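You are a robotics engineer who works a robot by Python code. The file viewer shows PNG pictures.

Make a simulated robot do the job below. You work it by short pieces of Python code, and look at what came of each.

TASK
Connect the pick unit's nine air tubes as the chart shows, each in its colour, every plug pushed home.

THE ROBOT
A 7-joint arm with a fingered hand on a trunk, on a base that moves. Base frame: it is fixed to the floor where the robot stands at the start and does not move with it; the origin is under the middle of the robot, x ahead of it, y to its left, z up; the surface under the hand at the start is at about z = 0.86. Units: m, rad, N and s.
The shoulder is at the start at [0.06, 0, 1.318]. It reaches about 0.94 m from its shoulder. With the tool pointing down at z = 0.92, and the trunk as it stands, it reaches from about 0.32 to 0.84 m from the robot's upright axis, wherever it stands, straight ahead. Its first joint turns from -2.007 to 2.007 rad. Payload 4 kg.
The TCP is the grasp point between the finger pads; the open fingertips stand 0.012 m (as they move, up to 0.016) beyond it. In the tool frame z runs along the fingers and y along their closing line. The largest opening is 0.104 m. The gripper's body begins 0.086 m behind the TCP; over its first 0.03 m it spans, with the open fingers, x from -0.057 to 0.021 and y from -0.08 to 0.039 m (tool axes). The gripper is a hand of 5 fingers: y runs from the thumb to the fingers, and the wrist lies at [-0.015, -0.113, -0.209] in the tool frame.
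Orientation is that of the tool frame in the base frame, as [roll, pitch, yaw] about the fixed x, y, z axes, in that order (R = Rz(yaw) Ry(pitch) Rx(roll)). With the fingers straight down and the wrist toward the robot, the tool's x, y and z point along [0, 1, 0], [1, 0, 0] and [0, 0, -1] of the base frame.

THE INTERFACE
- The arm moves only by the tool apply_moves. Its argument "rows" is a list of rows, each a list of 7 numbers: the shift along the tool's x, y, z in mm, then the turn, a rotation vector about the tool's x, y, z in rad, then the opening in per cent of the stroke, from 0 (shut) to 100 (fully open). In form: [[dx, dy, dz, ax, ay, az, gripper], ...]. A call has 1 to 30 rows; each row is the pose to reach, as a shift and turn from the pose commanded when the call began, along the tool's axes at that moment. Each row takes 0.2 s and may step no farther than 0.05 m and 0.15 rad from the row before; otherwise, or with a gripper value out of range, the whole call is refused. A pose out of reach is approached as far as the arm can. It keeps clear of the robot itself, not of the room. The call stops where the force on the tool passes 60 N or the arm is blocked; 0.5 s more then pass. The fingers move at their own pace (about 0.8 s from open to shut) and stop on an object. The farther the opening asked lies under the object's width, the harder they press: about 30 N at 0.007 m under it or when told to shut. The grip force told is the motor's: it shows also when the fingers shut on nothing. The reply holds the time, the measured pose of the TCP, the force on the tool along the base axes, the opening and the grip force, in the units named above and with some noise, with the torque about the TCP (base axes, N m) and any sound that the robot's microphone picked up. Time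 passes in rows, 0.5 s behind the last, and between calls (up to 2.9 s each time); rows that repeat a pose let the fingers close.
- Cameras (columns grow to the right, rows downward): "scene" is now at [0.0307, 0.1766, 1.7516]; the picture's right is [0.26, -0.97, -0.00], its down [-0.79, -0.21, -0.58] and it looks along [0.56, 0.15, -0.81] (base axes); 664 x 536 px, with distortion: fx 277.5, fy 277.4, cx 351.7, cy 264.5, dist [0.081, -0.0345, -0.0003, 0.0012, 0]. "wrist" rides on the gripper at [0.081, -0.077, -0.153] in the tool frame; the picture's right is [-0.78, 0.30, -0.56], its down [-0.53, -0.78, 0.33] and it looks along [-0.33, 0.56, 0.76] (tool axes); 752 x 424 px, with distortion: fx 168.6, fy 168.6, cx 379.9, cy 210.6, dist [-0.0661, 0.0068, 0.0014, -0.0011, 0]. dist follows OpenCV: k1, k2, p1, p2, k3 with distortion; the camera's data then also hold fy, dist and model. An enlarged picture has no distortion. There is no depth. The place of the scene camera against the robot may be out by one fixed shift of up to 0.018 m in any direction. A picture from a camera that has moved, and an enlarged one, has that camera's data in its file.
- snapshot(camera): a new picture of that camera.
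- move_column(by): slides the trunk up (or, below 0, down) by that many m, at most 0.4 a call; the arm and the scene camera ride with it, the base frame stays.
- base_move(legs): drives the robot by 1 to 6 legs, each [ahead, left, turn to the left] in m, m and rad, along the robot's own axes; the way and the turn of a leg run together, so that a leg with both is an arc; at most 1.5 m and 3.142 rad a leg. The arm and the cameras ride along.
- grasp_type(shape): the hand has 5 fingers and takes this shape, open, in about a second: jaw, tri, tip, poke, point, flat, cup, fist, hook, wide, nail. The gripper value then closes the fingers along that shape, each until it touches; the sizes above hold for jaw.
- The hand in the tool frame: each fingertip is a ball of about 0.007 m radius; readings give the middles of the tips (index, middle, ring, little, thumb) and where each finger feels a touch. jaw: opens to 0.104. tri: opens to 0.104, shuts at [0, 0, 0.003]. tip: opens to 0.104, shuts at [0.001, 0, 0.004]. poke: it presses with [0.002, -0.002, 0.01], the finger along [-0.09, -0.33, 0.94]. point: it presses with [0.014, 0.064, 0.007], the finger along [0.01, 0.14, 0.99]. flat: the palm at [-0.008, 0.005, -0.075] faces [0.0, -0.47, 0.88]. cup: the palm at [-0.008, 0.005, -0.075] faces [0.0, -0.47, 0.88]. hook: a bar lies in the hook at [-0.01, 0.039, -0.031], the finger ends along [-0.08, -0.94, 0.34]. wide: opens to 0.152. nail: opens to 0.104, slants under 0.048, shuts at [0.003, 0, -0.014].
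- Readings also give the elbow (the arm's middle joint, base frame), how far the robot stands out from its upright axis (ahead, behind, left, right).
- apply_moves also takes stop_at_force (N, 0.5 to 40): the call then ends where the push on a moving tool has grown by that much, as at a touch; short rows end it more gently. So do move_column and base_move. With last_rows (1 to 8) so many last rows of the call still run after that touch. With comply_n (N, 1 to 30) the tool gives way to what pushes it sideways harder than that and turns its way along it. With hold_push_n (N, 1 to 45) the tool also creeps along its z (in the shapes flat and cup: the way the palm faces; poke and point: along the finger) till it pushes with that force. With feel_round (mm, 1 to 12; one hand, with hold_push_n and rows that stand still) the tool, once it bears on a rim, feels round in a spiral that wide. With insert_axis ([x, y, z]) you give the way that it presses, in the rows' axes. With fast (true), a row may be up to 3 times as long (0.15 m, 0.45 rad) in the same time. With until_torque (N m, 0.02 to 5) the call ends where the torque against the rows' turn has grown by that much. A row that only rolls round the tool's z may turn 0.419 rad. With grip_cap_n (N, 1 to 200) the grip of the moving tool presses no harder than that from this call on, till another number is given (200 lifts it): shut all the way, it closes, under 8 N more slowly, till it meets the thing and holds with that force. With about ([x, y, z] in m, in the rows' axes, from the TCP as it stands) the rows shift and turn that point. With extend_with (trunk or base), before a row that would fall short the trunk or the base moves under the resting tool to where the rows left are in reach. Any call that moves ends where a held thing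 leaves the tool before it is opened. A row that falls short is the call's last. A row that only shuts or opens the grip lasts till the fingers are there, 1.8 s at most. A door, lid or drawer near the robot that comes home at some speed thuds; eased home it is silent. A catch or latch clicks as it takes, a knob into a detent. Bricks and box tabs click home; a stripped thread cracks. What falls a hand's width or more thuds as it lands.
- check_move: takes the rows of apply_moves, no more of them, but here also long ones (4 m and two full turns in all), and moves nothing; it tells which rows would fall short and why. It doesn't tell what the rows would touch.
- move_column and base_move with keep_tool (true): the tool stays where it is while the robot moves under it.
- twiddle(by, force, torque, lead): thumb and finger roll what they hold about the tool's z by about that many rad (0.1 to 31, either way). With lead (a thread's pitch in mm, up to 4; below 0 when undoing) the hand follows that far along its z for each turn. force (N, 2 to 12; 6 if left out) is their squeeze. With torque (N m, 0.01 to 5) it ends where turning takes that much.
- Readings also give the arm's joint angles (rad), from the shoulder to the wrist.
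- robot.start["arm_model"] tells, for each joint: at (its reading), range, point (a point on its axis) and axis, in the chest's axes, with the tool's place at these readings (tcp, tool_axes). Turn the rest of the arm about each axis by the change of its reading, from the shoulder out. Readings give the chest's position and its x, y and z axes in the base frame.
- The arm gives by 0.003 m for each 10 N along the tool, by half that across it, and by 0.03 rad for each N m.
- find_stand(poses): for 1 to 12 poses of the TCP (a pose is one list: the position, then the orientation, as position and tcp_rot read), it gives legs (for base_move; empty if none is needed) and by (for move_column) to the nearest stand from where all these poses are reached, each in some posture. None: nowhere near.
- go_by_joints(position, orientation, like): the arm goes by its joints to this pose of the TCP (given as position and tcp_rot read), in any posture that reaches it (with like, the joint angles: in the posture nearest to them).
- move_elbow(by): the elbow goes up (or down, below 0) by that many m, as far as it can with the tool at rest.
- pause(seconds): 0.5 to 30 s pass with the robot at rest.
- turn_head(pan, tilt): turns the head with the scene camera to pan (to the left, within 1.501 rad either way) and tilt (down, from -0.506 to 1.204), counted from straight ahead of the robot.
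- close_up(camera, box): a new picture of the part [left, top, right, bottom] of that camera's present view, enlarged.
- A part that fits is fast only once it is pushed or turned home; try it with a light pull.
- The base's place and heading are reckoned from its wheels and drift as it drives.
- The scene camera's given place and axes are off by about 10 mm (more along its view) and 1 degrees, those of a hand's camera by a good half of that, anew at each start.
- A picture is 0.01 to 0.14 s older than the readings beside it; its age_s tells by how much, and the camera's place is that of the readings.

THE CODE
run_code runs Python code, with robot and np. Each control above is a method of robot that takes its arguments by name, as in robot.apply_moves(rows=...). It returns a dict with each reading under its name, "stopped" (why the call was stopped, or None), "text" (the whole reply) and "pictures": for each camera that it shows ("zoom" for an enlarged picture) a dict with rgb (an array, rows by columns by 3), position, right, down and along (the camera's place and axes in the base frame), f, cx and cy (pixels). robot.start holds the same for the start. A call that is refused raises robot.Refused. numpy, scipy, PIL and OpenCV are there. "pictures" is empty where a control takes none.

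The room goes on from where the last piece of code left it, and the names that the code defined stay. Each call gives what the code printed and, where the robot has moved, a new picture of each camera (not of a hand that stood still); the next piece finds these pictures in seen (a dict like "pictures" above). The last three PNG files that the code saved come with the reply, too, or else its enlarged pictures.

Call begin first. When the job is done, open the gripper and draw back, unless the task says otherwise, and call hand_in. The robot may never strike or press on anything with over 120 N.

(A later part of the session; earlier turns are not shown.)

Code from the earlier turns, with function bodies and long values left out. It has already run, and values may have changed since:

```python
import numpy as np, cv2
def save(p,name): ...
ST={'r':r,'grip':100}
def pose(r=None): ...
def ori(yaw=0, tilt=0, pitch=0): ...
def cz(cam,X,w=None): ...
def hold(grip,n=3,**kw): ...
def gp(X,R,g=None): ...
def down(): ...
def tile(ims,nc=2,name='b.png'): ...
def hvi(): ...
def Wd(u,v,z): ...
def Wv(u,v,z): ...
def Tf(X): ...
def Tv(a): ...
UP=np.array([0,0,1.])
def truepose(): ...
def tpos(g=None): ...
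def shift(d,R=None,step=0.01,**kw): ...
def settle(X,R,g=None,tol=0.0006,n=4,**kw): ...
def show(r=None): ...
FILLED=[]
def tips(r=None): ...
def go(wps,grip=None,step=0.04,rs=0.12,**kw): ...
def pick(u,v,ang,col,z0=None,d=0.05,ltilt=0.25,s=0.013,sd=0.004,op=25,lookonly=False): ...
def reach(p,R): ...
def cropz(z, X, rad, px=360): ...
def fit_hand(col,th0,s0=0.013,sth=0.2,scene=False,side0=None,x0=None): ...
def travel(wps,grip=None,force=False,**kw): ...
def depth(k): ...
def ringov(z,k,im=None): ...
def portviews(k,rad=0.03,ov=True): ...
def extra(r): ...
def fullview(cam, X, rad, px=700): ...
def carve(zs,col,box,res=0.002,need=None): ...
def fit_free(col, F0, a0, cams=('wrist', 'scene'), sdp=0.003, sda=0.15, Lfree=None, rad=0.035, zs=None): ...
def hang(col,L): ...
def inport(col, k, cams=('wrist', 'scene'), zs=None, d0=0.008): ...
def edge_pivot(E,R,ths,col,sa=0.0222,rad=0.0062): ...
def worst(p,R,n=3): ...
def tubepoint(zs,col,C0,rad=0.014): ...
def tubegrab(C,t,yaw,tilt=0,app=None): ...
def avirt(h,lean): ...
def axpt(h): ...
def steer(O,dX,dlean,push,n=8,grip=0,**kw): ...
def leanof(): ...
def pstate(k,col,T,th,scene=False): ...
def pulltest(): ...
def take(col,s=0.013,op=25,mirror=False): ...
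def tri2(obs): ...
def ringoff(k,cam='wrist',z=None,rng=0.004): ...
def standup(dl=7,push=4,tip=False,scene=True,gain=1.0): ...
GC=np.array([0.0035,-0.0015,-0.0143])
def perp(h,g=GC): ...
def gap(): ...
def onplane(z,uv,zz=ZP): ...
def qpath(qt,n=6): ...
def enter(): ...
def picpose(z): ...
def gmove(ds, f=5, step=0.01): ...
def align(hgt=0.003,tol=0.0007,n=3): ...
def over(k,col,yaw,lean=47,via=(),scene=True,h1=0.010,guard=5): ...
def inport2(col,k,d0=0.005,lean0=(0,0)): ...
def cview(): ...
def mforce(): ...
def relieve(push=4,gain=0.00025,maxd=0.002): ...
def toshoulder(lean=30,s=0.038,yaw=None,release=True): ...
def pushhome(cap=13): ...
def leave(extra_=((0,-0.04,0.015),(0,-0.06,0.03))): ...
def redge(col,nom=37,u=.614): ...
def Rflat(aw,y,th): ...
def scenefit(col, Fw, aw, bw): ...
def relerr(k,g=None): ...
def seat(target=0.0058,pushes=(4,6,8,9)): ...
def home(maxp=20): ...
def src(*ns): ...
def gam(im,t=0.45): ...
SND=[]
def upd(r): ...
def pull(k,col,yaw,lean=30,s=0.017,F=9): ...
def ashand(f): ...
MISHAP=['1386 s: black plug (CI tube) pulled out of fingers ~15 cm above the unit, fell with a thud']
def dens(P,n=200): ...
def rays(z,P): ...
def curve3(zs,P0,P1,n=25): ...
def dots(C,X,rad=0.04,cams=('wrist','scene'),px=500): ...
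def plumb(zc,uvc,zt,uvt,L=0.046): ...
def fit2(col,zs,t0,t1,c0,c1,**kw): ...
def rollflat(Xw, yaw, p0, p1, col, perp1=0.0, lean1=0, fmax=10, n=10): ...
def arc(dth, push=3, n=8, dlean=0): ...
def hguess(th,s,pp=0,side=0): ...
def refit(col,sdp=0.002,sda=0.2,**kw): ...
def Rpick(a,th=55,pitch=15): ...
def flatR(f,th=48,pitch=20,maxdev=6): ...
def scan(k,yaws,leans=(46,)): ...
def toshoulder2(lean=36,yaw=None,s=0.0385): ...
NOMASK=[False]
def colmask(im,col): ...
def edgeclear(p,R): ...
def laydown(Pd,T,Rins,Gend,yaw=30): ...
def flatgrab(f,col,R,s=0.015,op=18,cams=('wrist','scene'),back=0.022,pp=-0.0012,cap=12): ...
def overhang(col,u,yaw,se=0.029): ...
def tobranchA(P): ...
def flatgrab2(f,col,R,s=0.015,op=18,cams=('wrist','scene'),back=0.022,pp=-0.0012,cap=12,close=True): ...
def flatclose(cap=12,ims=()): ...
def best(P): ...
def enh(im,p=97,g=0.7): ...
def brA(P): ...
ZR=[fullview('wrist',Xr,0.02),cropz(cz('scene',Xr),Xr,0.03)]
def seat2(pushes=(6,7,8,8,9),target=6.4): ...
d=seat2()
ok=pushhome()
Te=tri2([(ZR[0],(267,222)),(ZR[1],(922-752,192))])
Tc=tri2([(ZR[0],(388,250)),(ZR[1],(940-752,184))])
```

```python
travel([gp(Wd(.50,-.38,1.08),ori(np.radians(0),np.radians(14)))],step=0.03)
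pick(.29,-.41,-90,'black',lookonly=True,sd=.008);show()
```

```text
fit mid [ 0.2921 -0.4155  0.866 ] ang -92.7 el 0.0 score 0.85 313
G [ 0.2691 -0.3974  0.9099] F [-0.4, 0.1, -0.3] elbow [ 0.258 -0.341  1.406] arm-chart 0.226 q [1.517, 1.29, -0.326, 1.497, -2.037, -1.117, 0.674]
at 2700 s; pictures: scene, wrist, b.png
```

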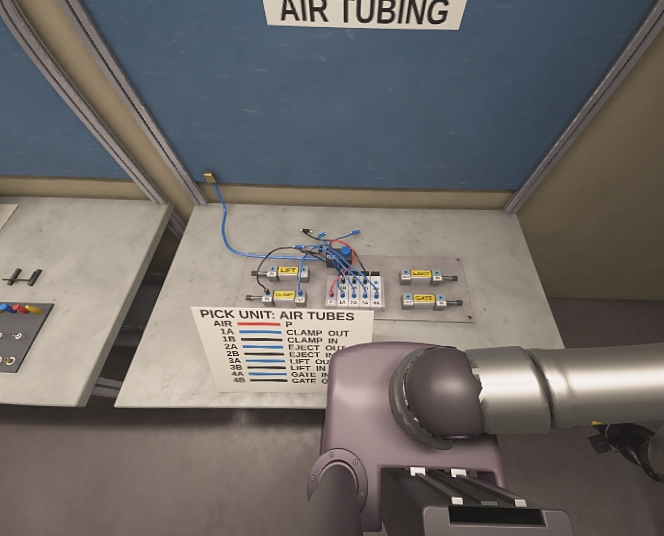

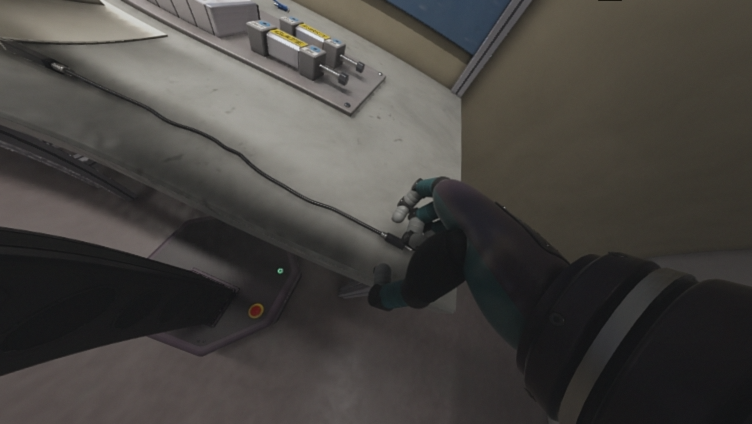

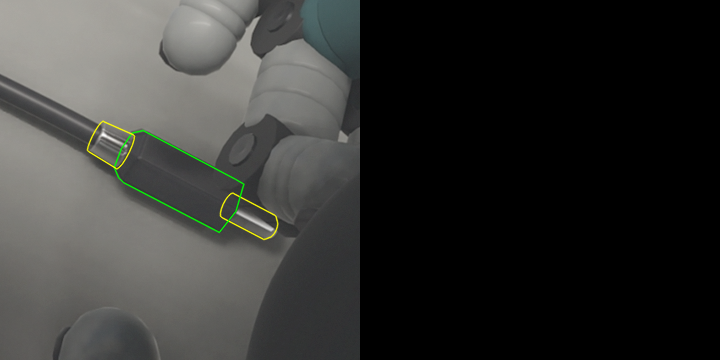

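```python
take('black');h=ST['h'];print(np.round(perp(h),4));O=axpt(h)
wp=[gp(Wd(.297,-.44,.88),ori(np.radians(-1)),O),gp(Wd(.305,-.53,.877),ori(0),O)]
travel(wp,step=0.015,stop_at_force=4);tips();show()
h=fit_hand('black',h['th'],s0=h['s']);ST['h']=h
FP=overhang('black',.305,0,se=0.033)
for th in (44,47):
    R=flatR(FP,th,22,maxdev=6);X=FP['Fw']-.015*FP['aw'];print(th,edgeclear(*gp(X,R,GC)),'reach %.3f'%reach(*gp(X,R,GC)),brA(gp(X,R,GC)))
```

```text
w 0.0093 gf 4.4 F [-0.8, 0.3, 3.8] i [3.1, 10.0, -13.7] t [2.3, -14.2, -14.6] touch [4.3, 8.9, -11.6] [3.4, -7.9, -13.3] 
G-C [-0.4  1.1  0.4]
w 0.0085 gf 4.8 F [1.0, 0.8, -0.1] i [3.1, 10.0, -13.7] t [2.6, -12.7, -14.8] touch [3.3, 6.7, -13.3] [2.8, -8.3, -13.2] 
w 0.007 gf 7.5 F [0.5, 0.2, 0.7] i [3.1, 10.0, -13.7] t [2.6, -12.7, -14.8] touch [2.6, 5.1, -11.5] [3.1, -7.9, -11.6] 
hand fit: s 14.9 theta 94.2 side 0.1 roll 27.2 off [-0.3 -0.2  3.8] tip [-24.3  -1.5 -12.5] score 445 spread 0.2mm 
[ 0.0039  0.0156 -0.    ]
w 0.0058 gf 7.7 F [-1.1, -0.5, 0.9] i [2.8, 9.5, -12.6] t [2.6, -12.7, -14.8] touch [2.3, 3.9, -10.4] [2.9, -8.1, -9.6] 
G [ 0.3071 -0.5297  0.8806] F [-1.1, -0.5, 0.9] elbow [ 0.268 -0.351  1.355] arm-chart 0.224 q [1.494, 1.435, -0.291, 1.121, -1.944, -1.04, 0.714] 
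hand fit: s 14.0 theta 97.1 side -1.5 roll 28.9 off [-0.5 -0.7  4.5] tip [-23.6  -3.  -12.4] score 385 spread 0.9mm 
 [ 1.7 -0.7  1.7]
free fit: tip [ 0.3037 -0.5652  0.8553] axis [-0.02 -0.99 -0.16] Lfree 42.1 score 104 spread 0.3
F [ 0.304  -0.5534  0.8571] a [-0.021 -0.988 -0.155] b [ 0.48 -0.15  0.86]
flat pitch 29, used 23
44 [(3, -0.0085), (2, 0.0061)] reach 0.501 [[1.5, 1.32, -0.04, 1.55, -0.94, -0.41, -0.88], [1.88, 1.4, 0.45, 1.55, -0.16, -0.17, -2.09]]
flat pitch 29, used 23
47 [(3, -0.0085), (2, 0.0062)] reach 0.507 [[1.5, 1.31, -0.03, 1.52, -1.07, -0.36, -0.72], [1.87, 1.39, 0.46, 1.52, 0.08, -0.11, -2.29]]
at 2724 s; pictures: scene, wrist, b.png
```

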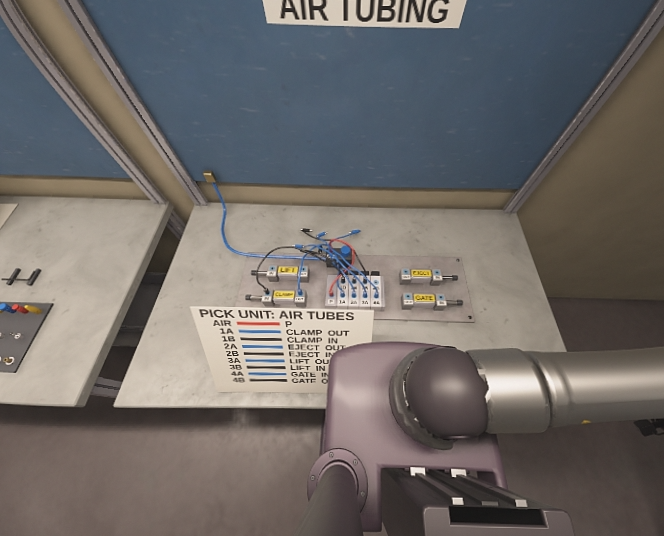

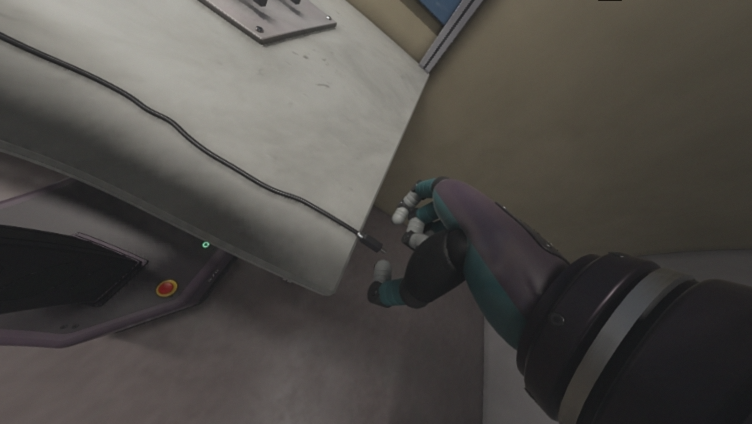

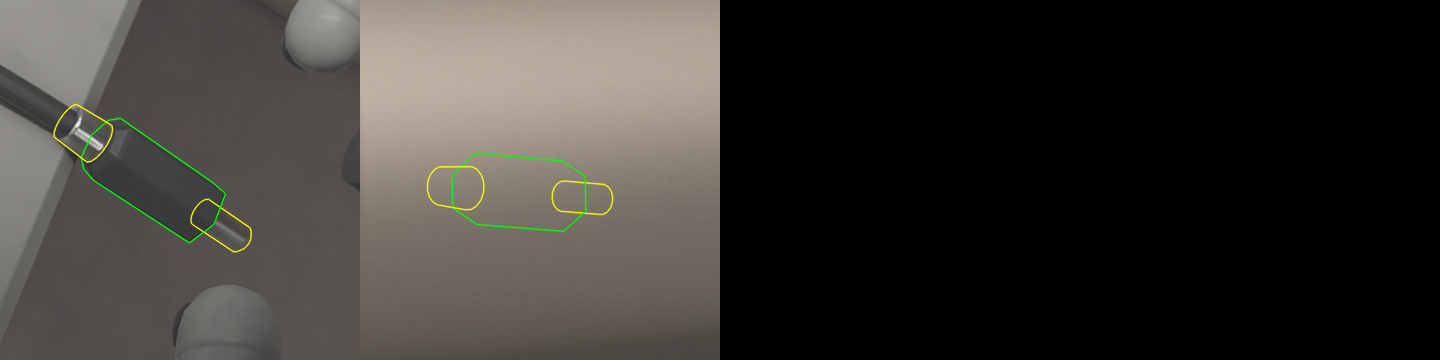

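```python
R=Rflat(FP['aw'],np.cross(UP,FP['aw']),np.radians(88));X=FP['Fw']-.013*FP['aw']+[0,0,0.003];print(edgeclear(*gp(X,R,GC)))
go([gp(X+[0,0,0.02],R,GC)],grip=20,step=0.01,stop_at_force=3);settle(X,R,g=GC,stop_at_force=3,n=2)
i0=enh(hvi());hold(0,4,grip_cap_n=6);hold(0,2,grip_cap_n=8);tips()
NOMASK[0]=True
try: h=fit_hand('black',1.55,s0=0.013);ST['h']=h;print(np.round(perp(h),4))
finally: NOMASK[0]=False
tile([i0,enh(h['im'])],4)
```

```text
[(2, 0.0119), (0, 0.0119)]
w 0.0061 gf 8.6 F [0.4, -0.4, 0.9] i [4.1, 9.2, -13.1] t [2.9, -13.0, -14.9] touch [2.0, 4.3, -9.2] [0.9, -8.0, -9.8] 
hand fit: s 14.5 theta 88.3 side -2.8 roll 33.9 off [ 0.1 -0.4  4.3] tip [-22.8  -3.7  -8.9] score 197 spread 0.8mm 
[ 0.0046  0.0146 -0.0008]
at 2729 s; pictures: scene, wrist, b.png
```

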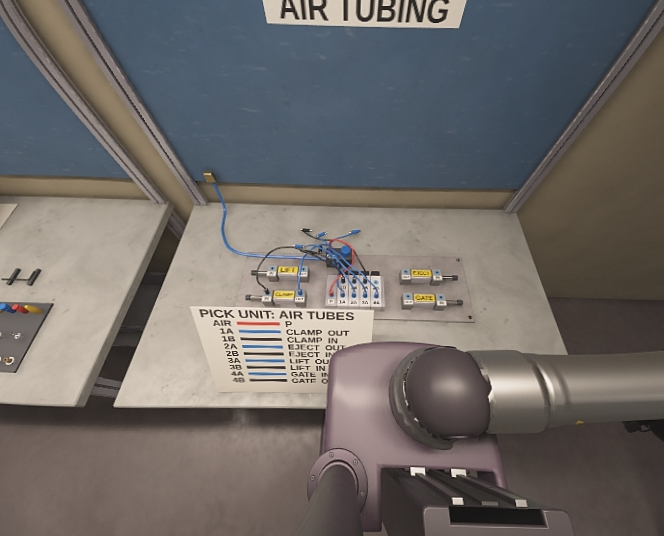

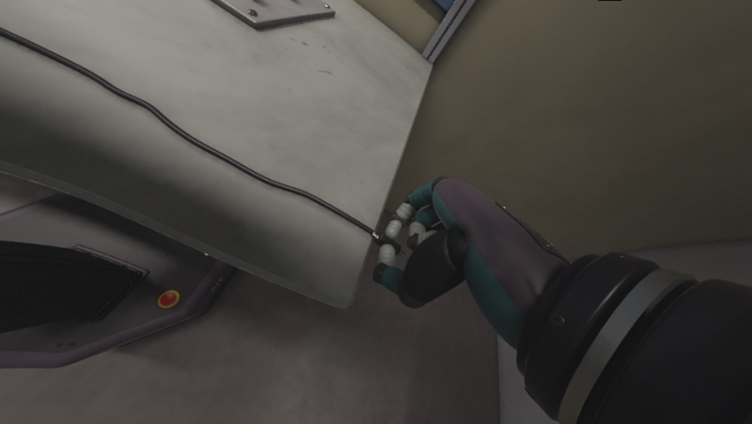

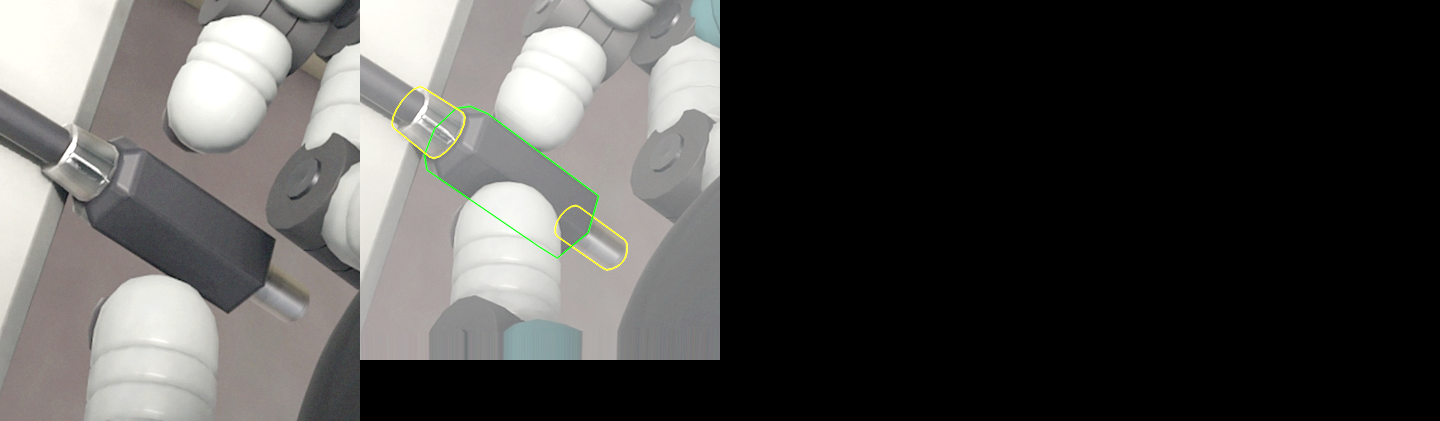

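```python
O=axpt(h)
wp=[gp(Wd(.305,-.538,.874),pose()[1],O),gp(Wd(.40,-.535,.875),ori(np.radians(18)),O),gp(Wd(.49,-.505,.875),ori(np.radians(25)),O),gp(Wd(.48,-.515,.875),ori(np.radians(0)),O),gp(Wd(.42,-.53,.875),ori(np.radians(-15)),O),gp(Wd(.37,-.535,.875),ori(np.radians(-24)),O)]
travel(wp,step=0.015,stop_at_force=4);tips();show()
NOMASK[0]=True
try: h=fit_hand('black',h['th'],s0=h['s']);ST['h']=h
finally: NOMASK[0]=False
FP=overhang('black',.365,-24,se=0.034)
for th in (44,47):
    R=flatR(FP,th,22,maxdev=6);X=FP['Fw']-.015*FP['aw'];print(th,edgeclear(*gp(X,R,GC)),'reach %.3f'%reach(*gp(X,R,GC)),brA(gp(X,R,GC)))
```

```text
w 0.0059 gf 7.9 F [-0.3, 0.1, -0.4] i [4.1, 9.2, -13.1] t [2.9, -12.3, -15.4] touch [0.7, 3.6, -8.3] [2.8, -8.1, -9.5] 
G [ 0.3721 -0.5371  0.8789] F [-0.3, 0.1, -0.4] elbow [ 0.29  -0.344  1.382] arm-chart 0.228 q [1.428, 1.372, -0.164, 1.304, -1.635, -0.702, 0.798] 
hand fit: s 14.2 theta 96.3 side -2.2 roll 28.1 off [-0.5 -1.   5. ] tip [-23.   -3.6 -12.1] score 216 spread 0.1mm 
 [1.9 0.7 0.2]
free fit: tip [ 0.3621 -0.5659  0.8556] axis [-0.25 -0.95 -0.18] Lfree 40.3 score 72 spread 2.6
F [ 0.3651 -0.5545  0.8577] a [-0.25  -0.951 -0.181] b [ 0.39 -0.27  0.88]
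flat pitch 26, used 22
44 [(3, 0.0044), (1, 0.0101)] reach 0.514 [[1.24, 1.34, -0.12, 1.5, -0.52, -0.33, -0.81], [1.52, 1.36, 0.24, 1.5, 0.09, -0.27, -1.76]]
flat pitch 26, used 22
47 [(3, 0.0054), (1, 0.0101)] reach 0.519 [[1.37, 1.33, 0.04, 1.47, -0.42, -0.22, -1.03], [1.26, 1.34, -0.11, 1.47, -0.67, -0.28, -0.65]]
at 2754 s; pictures: scene, wrist, b.png
```

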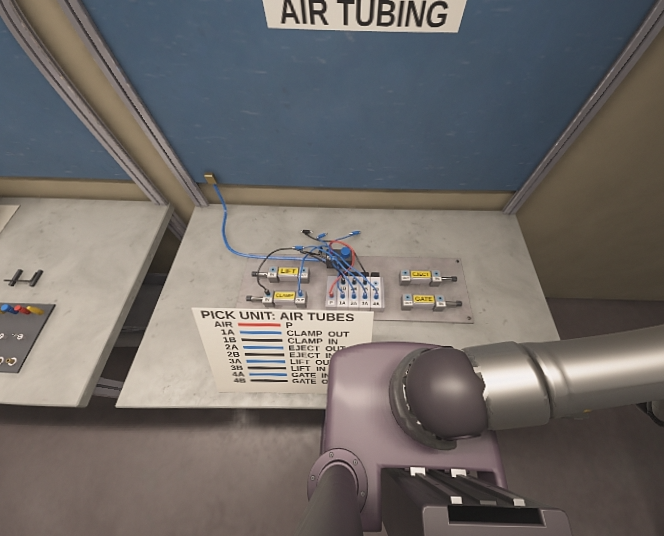

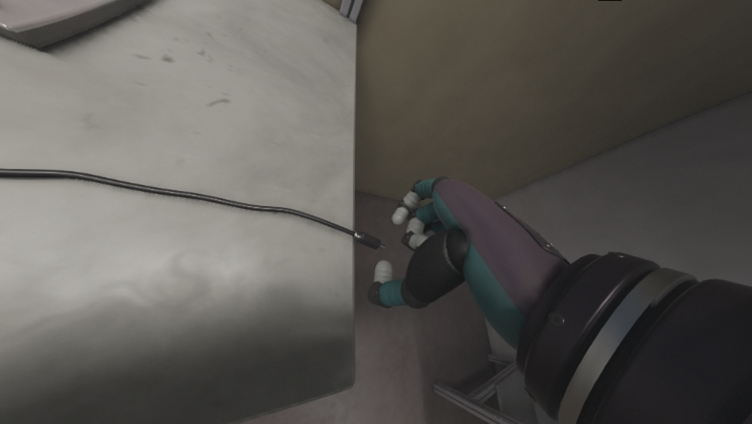

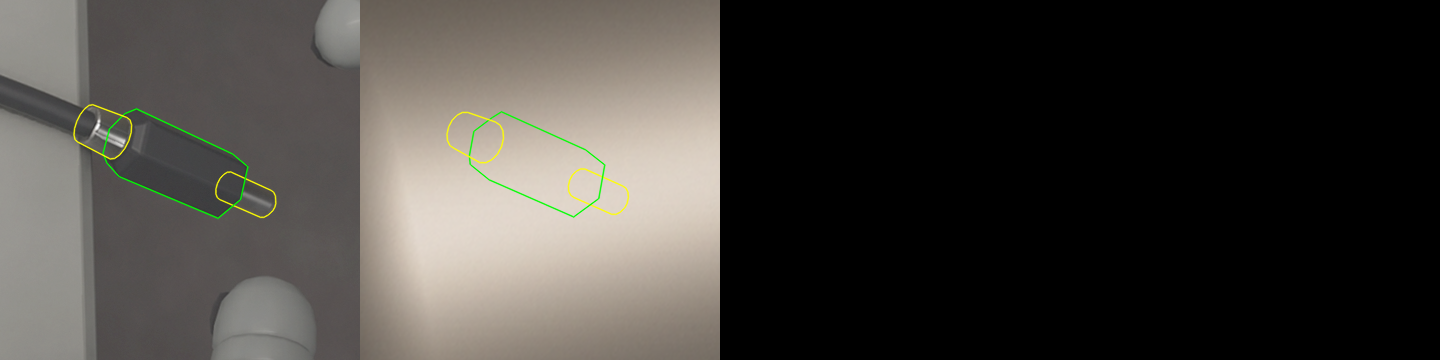

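```python
ctr=FP['Fw']-0.01*FP['aw'];z0=cz('wrist',ctr)
R=flatR(FP,45,24,maxdev=6)
gmove([(0,0,0.03)],f=4)
travel([gp(FP['Fw']-.015*FP['aw']+[0,0,.04],R,GC)],grip=20);upd(robot.pause(seconds=0.5))
z1=cz('wrist',ctr)
NOMASK[0]=True
try: FP=fit_free('black',FP['Fw'],FP['aw'],sdp=0.0015,sda=0.05,zs=[z0,z1])
finally: NOMASK[0]=False
print('F',Tf(FP['Fw']),'a',Tv(FP['aw']).round(3));tile([enh(i) for i in FP['ims']]+[enh(cropz(z1,ctr,0.025)['rgb'])],4,'a.png')
for th in (43,46):
    R=flatR(FP,th,26,maxdev=4);X=FP['Fw']-.015*FP['aw'];print(th,edgeclear(*gp(X,R,GC)),'reach %.3f'%reach(*gp(X,R,GC)))
a=FP['aw'];y0=np.cross(UP,a);y0/=np.linalg.norm(y0);up=np.cross(a,y0);d=z1['position']-FP['Fw'];print('cam elevation about axis',np.degrees(np.arctan2(d@up,-d@y0)))
```

```text
flat pitch 26, used 24
free fit: tip [ 0.3619 -0.5661  0.8514] axis [-0.24 -0.95 -0.19] Lfree 41.1 score 211 spread 1.4
F [ 0.3648 -0.5547  0.8536] a [-0.243 -0.951 -0.189]
flat pitch 28, used 26
43 [(4, 0.0026), (3, 0.003)] reach 0.518
flat pitch 28, used 26
46 [(4, 0.004), (3, 0.004)] reach 0.524
cam elevation about axis 63.76950496570887
at 2759 s; pictures: scene, wrist, a.png
```

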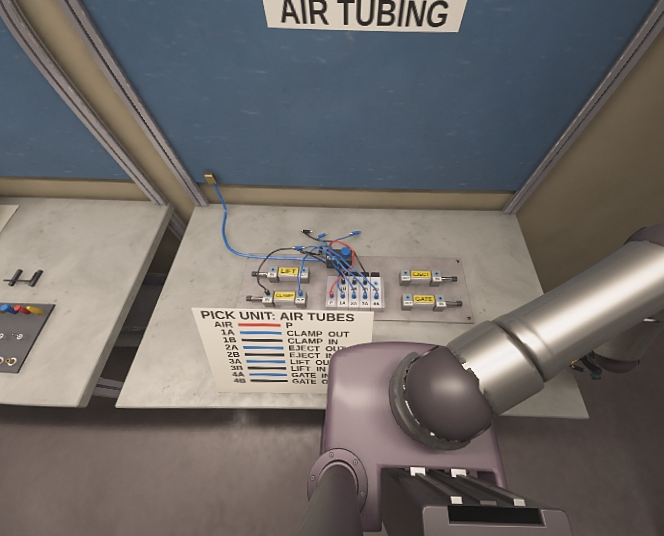

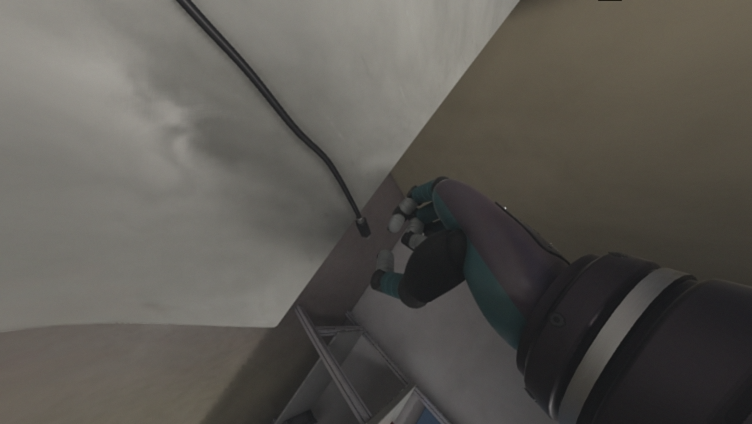

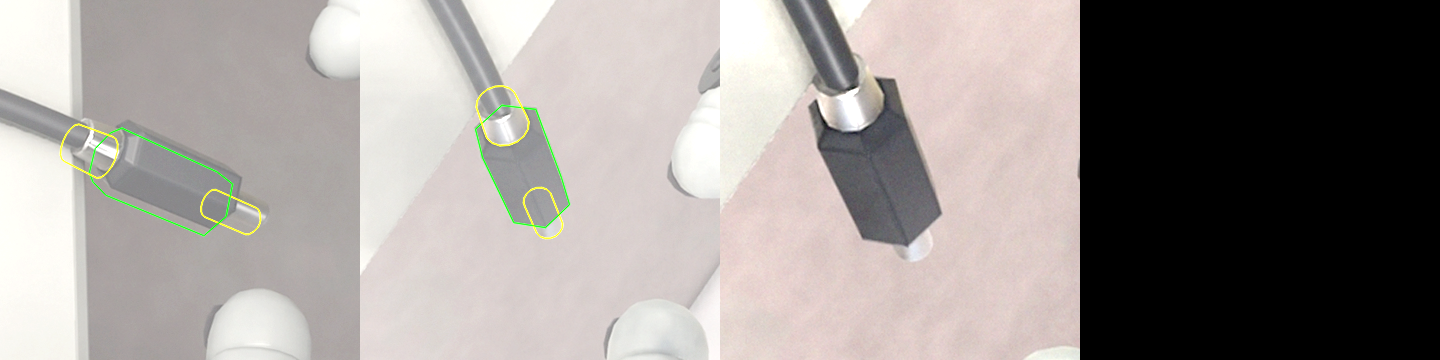

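```python
FP['Fw']=FP['Fw']+0.001*FP['aw']+[0,0,0.001]
R=flatR(FP,46,24,maxdev=4)
NOMASK[0]=True
try: flatgrab2(FP,'black',R,s=.0145,pp=-.0003,close=False,op=15,cams=('wrist',));print(Tv(mforce()))
finally: NOMASK[0]=False
save(enh(hvi()),'a.png')
```

```text
flat pitch 28, used 24
{'chart': 0.426, 'wall': 0.532, 'table': -0.024, 'unit': 0.173, 'plugs': 0.447} reach 0.522
G [ 0.3772 -0.5477  0.8777] F [0.4, 1.0, 0.1] elbow [ 0.396 -0.307  1.397] arm-chart 0.227 q [1.096, 1.326, -0.305, 1.473, -0.911, -0.332, -0.25] 
free fit: tip [ 0.3628 -0.5672  0.8529] axis [-0.22 -0.95 -0.2 ] Lfree 13.5 score 205 spread 0.3
moved [ 0.6 -0.1  1. ]
G-X [-2.5 -1.4 -0. ]
G [ 0.368  -0.5438  0.8584] F [0.3, -0.5, -0.7] elbow [ 0.396 -0.311  1.38 ] arm-chart 0.227 q [1.103, 1.375, -0.314, 1.454, -0.89, -0.353, -0.262] 
[ 0.0002 -0.5831 -0.7   ]
at 2765 s; pictures: scene, wrist, b.png, a.png
```

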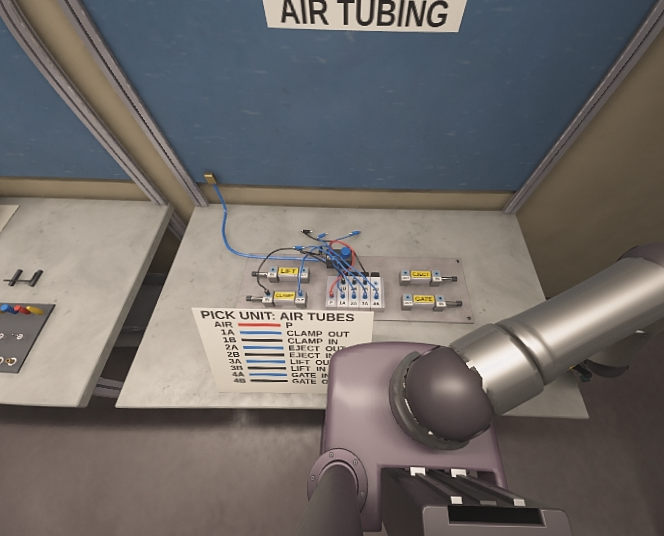

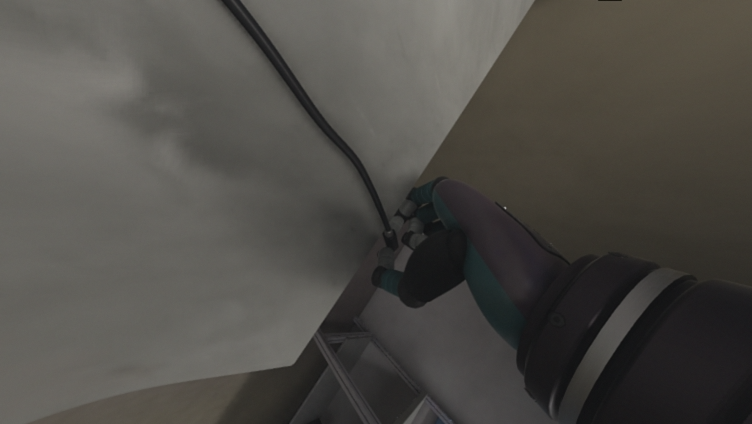

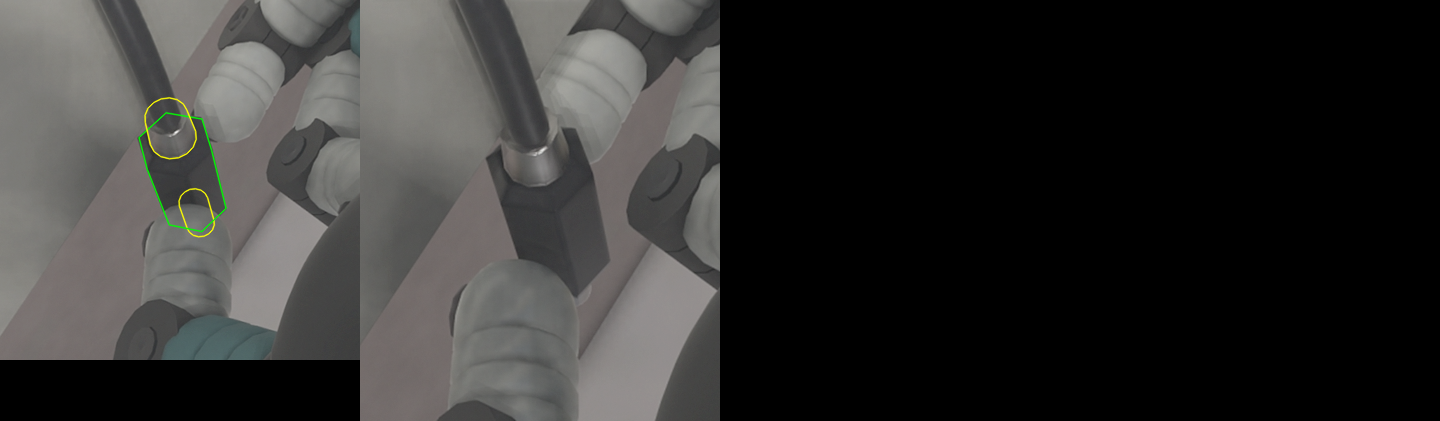

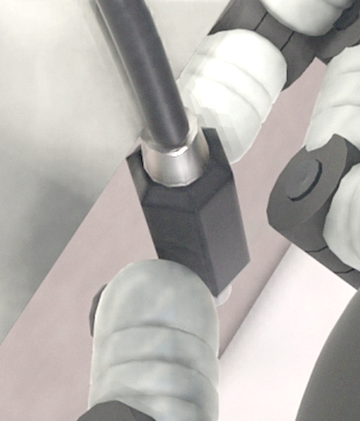

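```python
r=shift(Wv(0.0018,0.0012,0.0),step=0.001,stop_at_force=2);print((r['stopped'] or '')[:20],Tv(mforce()).round(1),Tf(tpos(GC)))
save(enh(hvi()),'a.png')
```

```text
[0.3 0.1 0.1] [ 0.3695 -0.5399  0.8582]
at 2766 s; pictures: scene, wrist, a.png
```

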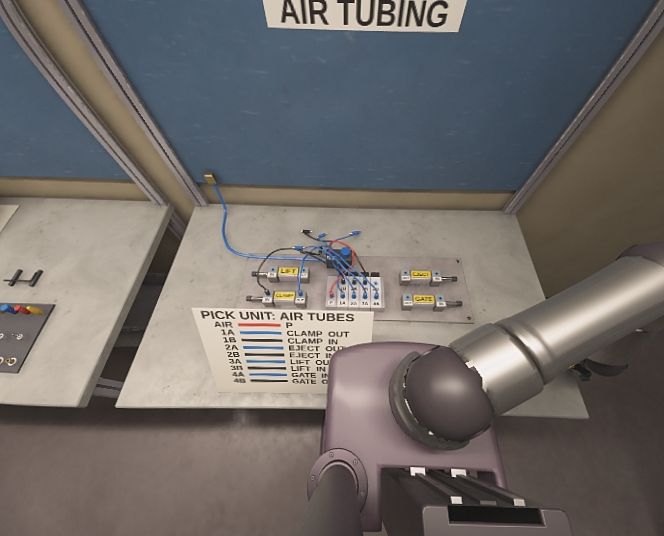

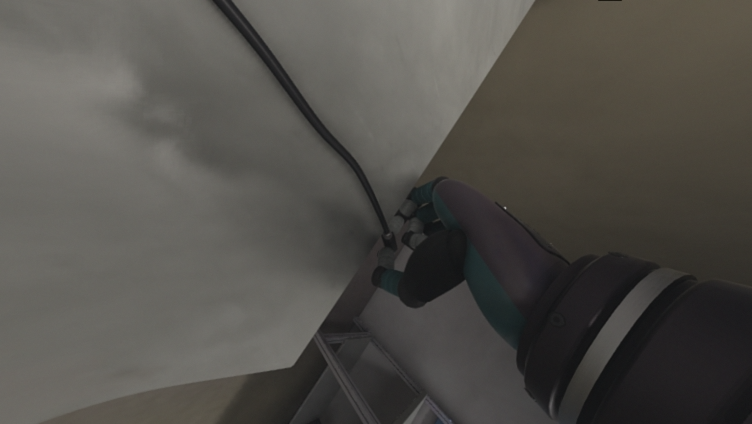

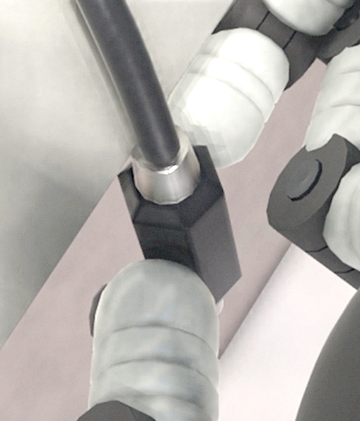

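```python
NOMASK[0]=True
try:
    h=flatclose(12);print(gap())
    hold(0,3,grip_cap_n=17);tips()
    shift(Wv(0,-0.001,0.012),step=0.004,stop_at_force=4);tips()
    h=fit_hand('black',h['th'],s0=h['s'],scene=False);ST['h']=h;print(np.round(perp(h),4),gap());tile([enh(h['im']),enh(hvi())],4,'a.png')
finally: NOMASK[0]=False
```

```text
w 0.009 gf 3.3 F [-0.1, 0.1, -0.6] i [3.2, 10.8, -14.2] t [2.5, -12.9, -15.6] touch [1.6, 6.1, -13.2] [3.1, -5.3, -15.4] 
w 0.0088 gf 5.6 F [0.5, 0.2, -0.4] i [3.9, 11.6, -14.2] t [2.5, -11.2, -15.0] touch [2.3, 5.9, -11.4] [1.4, -5.9, -14.6] 
hand fit: s 15.1 theta 47.0 side 0.0 roll 5.6 off [ 0.2 -0.3  0.2] tip [-16.4  -0.1   4.1] score 228 spread 0.3mm 
[-0.0001  0.0151  0.0014]
22.85694642772739
w 0.0085 gf 7.3 F [0.5, 0.9, -0.3] i [3.9, 11.6, -14.2] t [2.8, -11.9, -15.1] touch [0.5, 5.6, -10.8] [2.0, -7.7, -12.5] 
w 0.0084 gf 7.4 F [-0.3, 0.2, -0.5] i [3.9, 11.6, -14.2] t [2.8, -11.9, -15.1] touch [1.9, 4.8, -11.0] [2.2, -7.5, -13.7] 
hand fit: s 15.1 theta 47.7 side -0.6 roll 3.1 off [ 0.4 -0.1  0.4] tip [-16.3  -0.5   4. ] score 235 spread 0.1mm 
[0.0002 0.0149 0.0013] 23.54293949361464
at 2771 s; pictures: scene, wrist, b.png, a.png
```

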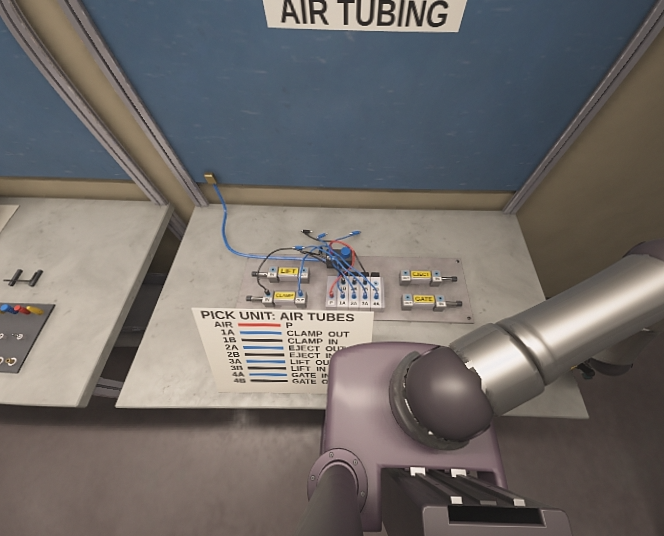

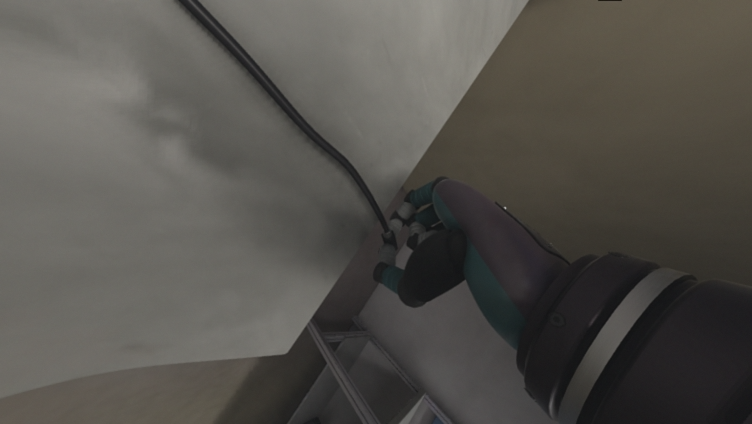

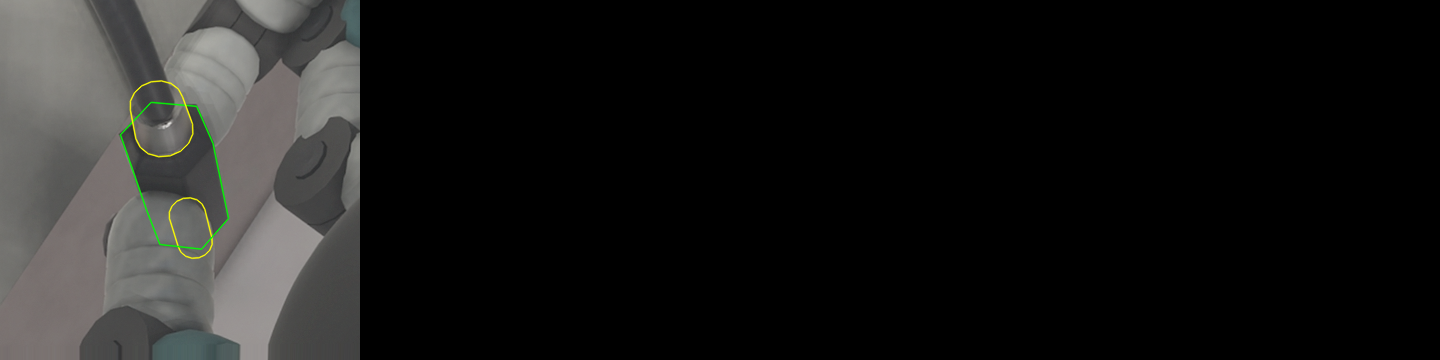

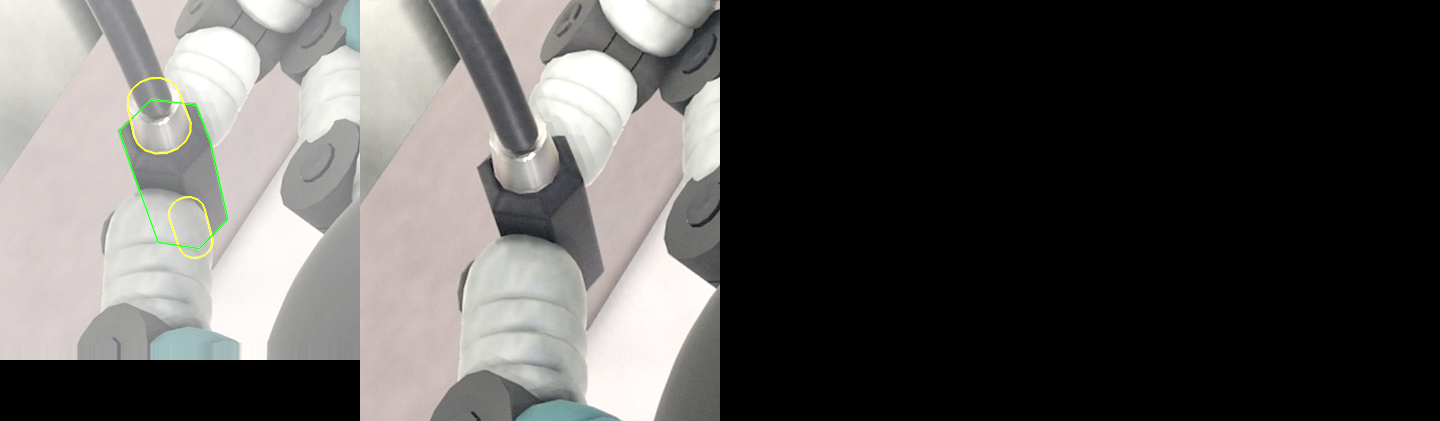

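```python
pt,Rt=truepose();aw=Rt@h['a']
r=shift(0.007*aw*[1,1,0]+Wv(-0.002,0,0),step=0.003)
r=shift(Wv(0,0,-0.0135),step=0.002,stop_at_force=1.5);print((r['stopped'] or '')[:20],Tv(mforce()).round(1))
pt,Rt=truepose();Fw,aw=pt+Rt@h['F'],Rt@h['a'];print(Tf(Fw),Tv(aw))
hold(20,4)
n=Rt@np.array([0,0,1.]);n-=aw*(n@aw);n/=np.linalg.norm(n)
shift(-0.018*n,step=0.006,stop_at_force=3)
NOMASK[0]=True
try: FP=fit_free('black',Fw-[0,0,0.001],aw,sdp=0.0012,sda=0.06,cams=('wrist',))
finally: NOMASK[0]=False
print('F',Tf(FP['Fw']),'a',Tv(FP['aw']).round(3));ctr=FP['Fw']-.012*FP['aw'];z1=cz('wrist',ctr)
tile([enh(i) for i in FP['ims']]+[enh(cropz(z1,ctr,0.022)['rgb'])],4)
a=FP['aw'];y0=np.cross(UP,a);y0/=np.linalg.norm(y0);up=np.cross(a,y0);d=z1['position']-FP['Fw'];print('cam elevation about axis',np.degrees(np.arctan2(d@up,-d@y0)))
def Rp(a,th,p):
    y0=np.cross(UP,a);y0/=np.linalg.norm(y0);up=np.cross(a,y0);return Rflat(a,np.cos(np.radians(p))*y0-np.sin(np.radians(p))*up,np.radians(th))
flatR(FP,45,30)
for th,p in ((45,30),(45,34),(47,34)):
    R=Rp(a,th,p);X=FP['Fw']-.0145*FP['aw'];print(th,p,edgeclear(*gp(X,R,GC)),'reach %.3f'%reach(*gp(X,R,GC)))
```

```text
[ 0.5 -0.1  0.8]
[ 0.3633 -0.5616  0.8532] [-0.2449 -0.9554 -0.1648]
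free fit: tip [ 0.3666 -0.5748  0.8505] axis [-0.11 -0.96 -0.24] Lfree 20.6 score 213 spread 0.5
F [ 0.3678 -0.5632  0.8534] a [-0.106 -0.965 -0.241]
cam elevation about axis 68.91522888931367
flat pitch 24, used 30
45 30 [(4, 0.0023), (3, 0.0035)] reach 0.539
45 34 [(4, -0.0012), (3, 0.0025)] reach 0.543
47 34 [(4, -0.0004), (3, 0.0032)] reach 0.548
at 2777 s; pictures: scene, wrist, b.png
```

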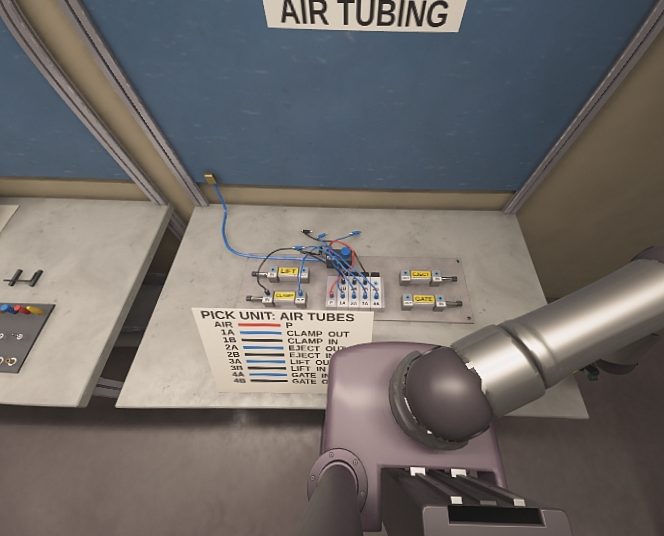

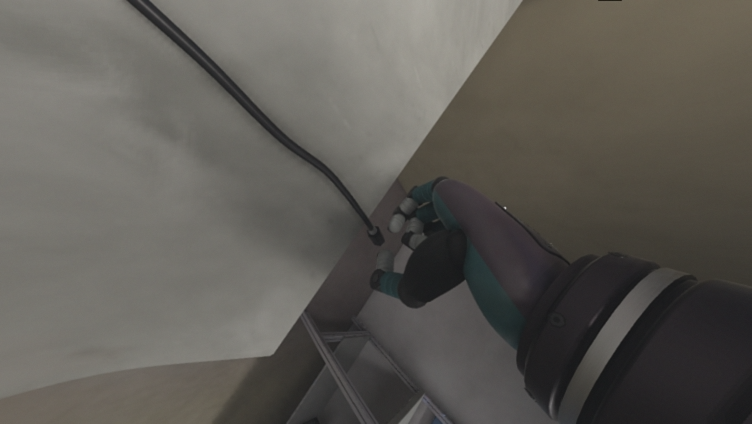

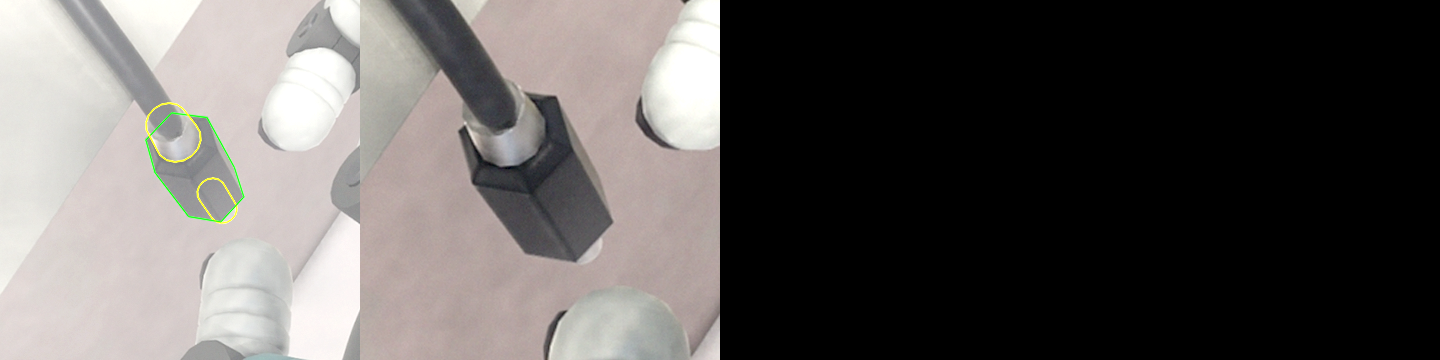

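```python
FP['bw']=None
a=FP['aw'];R=Rp(a,45,22);X=FP['Fw']-.015*a;print(edgeclear(*gp(X,R,GC)))
NOMASK[0]=True
try: flatgrab2(FP,'black',R,s=.015,pp=-.0005,close=False,op=15,cams=('wrist',),back=0.016);print(Tv(mforce()))
finally: NOMASK[0]=False
save(enh(hvi()),'a.png')
```

```text
[(3, 0.0049), (4, 0.0093)]
{'chart': 0.441, 'wall': 0.535, 'table': -0.023, 'unit': 0.199, 'plugs': 0.47} reach 0.532
G [ 0.3767 -0.5528  0.8706] F [-0.8, -0.5, 0.2] elbow [ 0.36  -0.324  1.393] arm-chart 0.227 q [1.213, 1.337, -0.218, 1.421, -1.194, -0.377, -0.195] 
free fit: tip [ 0.3675 -0.5737  0.8507] axis [-0.1  -0.96 -0.25] Lfree 14.0 score 180 spread 0.8
moved [0.7 1.  0.3]
G-X [-1.3 -0.4 -0.5]
G [ 0.3704 -0.5484  0.8568] F [0.2, -1.4, 0.5] elbow [ 0.36  -0.327  1.382] arm-chart 0.227 q [1.215, 1.368, -0.227, 1.412, -1.152, -0.389, -0.232] 
[-0.5484 -1.3036  0.5   ]
at 2782 s; pictures: scene, wrist, b.png, a.png
```

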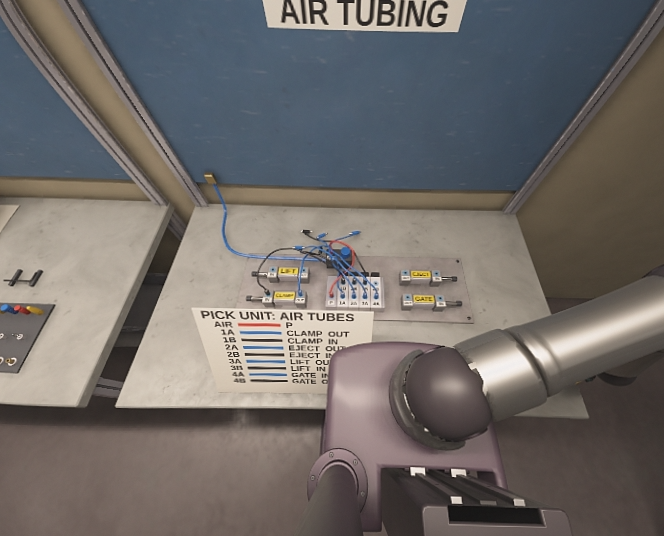

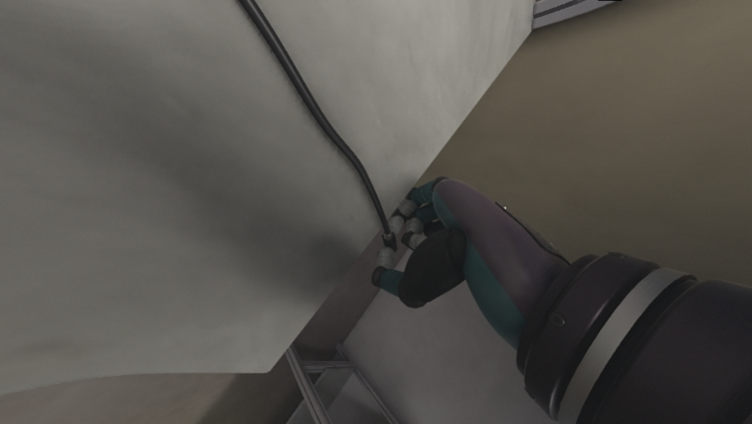

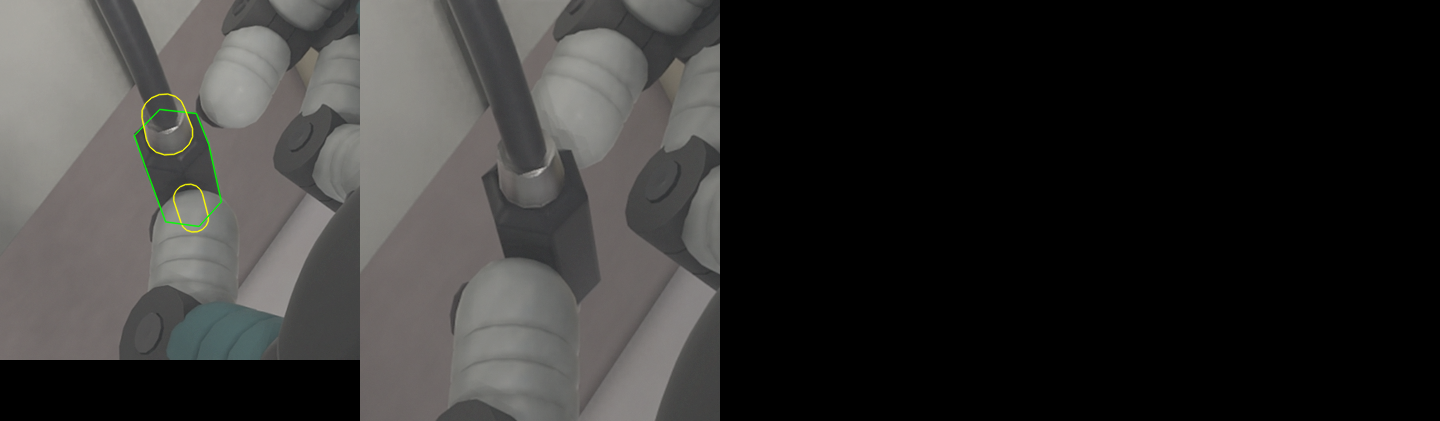

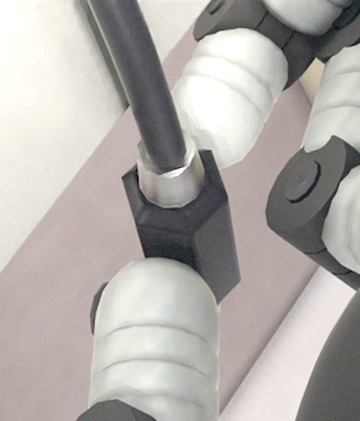

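```python
shift(Wv(0,-0.0007,0),step=0.001)
NOMASK[0]=True
try:
    h=flatclose(12);print(gap())
    if ST['r']['grip_force']>9:
        hold(0,3,grip_cap_n=17);tips()
        shift(Wv(0,-0.001,0.012),step=0.004,stop_at_force=4);tips()
        h=fit_hand('black',h['th'],s0=h['s'],scene=False);ST['h']=h;print(np.round(perp(h),4),gap());tile([enh(h['im']),enh(hvi())],4,'a.png')
finally: NOMASK[0]=False
```

```text
w 0.0076 gf 7.7 F [0.8, 0.6, 1.2] i [2.9, 10.1, -12.9] t [3.2, -12.8, -14.9] touch [0.7, 4.7, -10.6] [1.9, -7.4, -12.6] 
w 0.0072 gf 12.0 F [0.9, -1.1, 2.4] i [6.1, 9.9, -13.3] t [3.3, -11.6, -14.9] touch [1.8, 5.0, -9.6] [1.7, -6.7, -12.1] 
hand fit: s 14.9 theta 43.1 side 0.7 roll 6.2 off [-0.5 -0.1 -0.5] tip [-14.2  -0.6   5.1] score 202 spread 0.2mm 
[0.0003 0.0143 0.0006]
21.740515173288784
w 0.0063 gf 17.1 F [2.8, -2.7, 2.2] i [5.6, 9.6, -13.1] t [2.4, -12.3, -15.2] touch [2.0, 4.7, -9.6] [1.5, -7.2, -10.9] 
w 0.0059 gf 17.1 F [0.1, 0.6, 0.2] i [5.6, 9.6, -13.1] t [2.8, -12.7, -14.4] touch [1.8, 5.2, -9.6] [1.8, -7.4, -11.2] 
hand fit: s 13.0 theta 45.4 side 1.2 roll 4.3 off [-0.3  0.3 -0.3] tip [-13.9  -0.7   3.5] score 217 spread 0.3mm 
[0.0004 0.0129 0.0003] 22.512663103240364
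at 2788 s; pictures: scene, wrist, b.png, a.png
```

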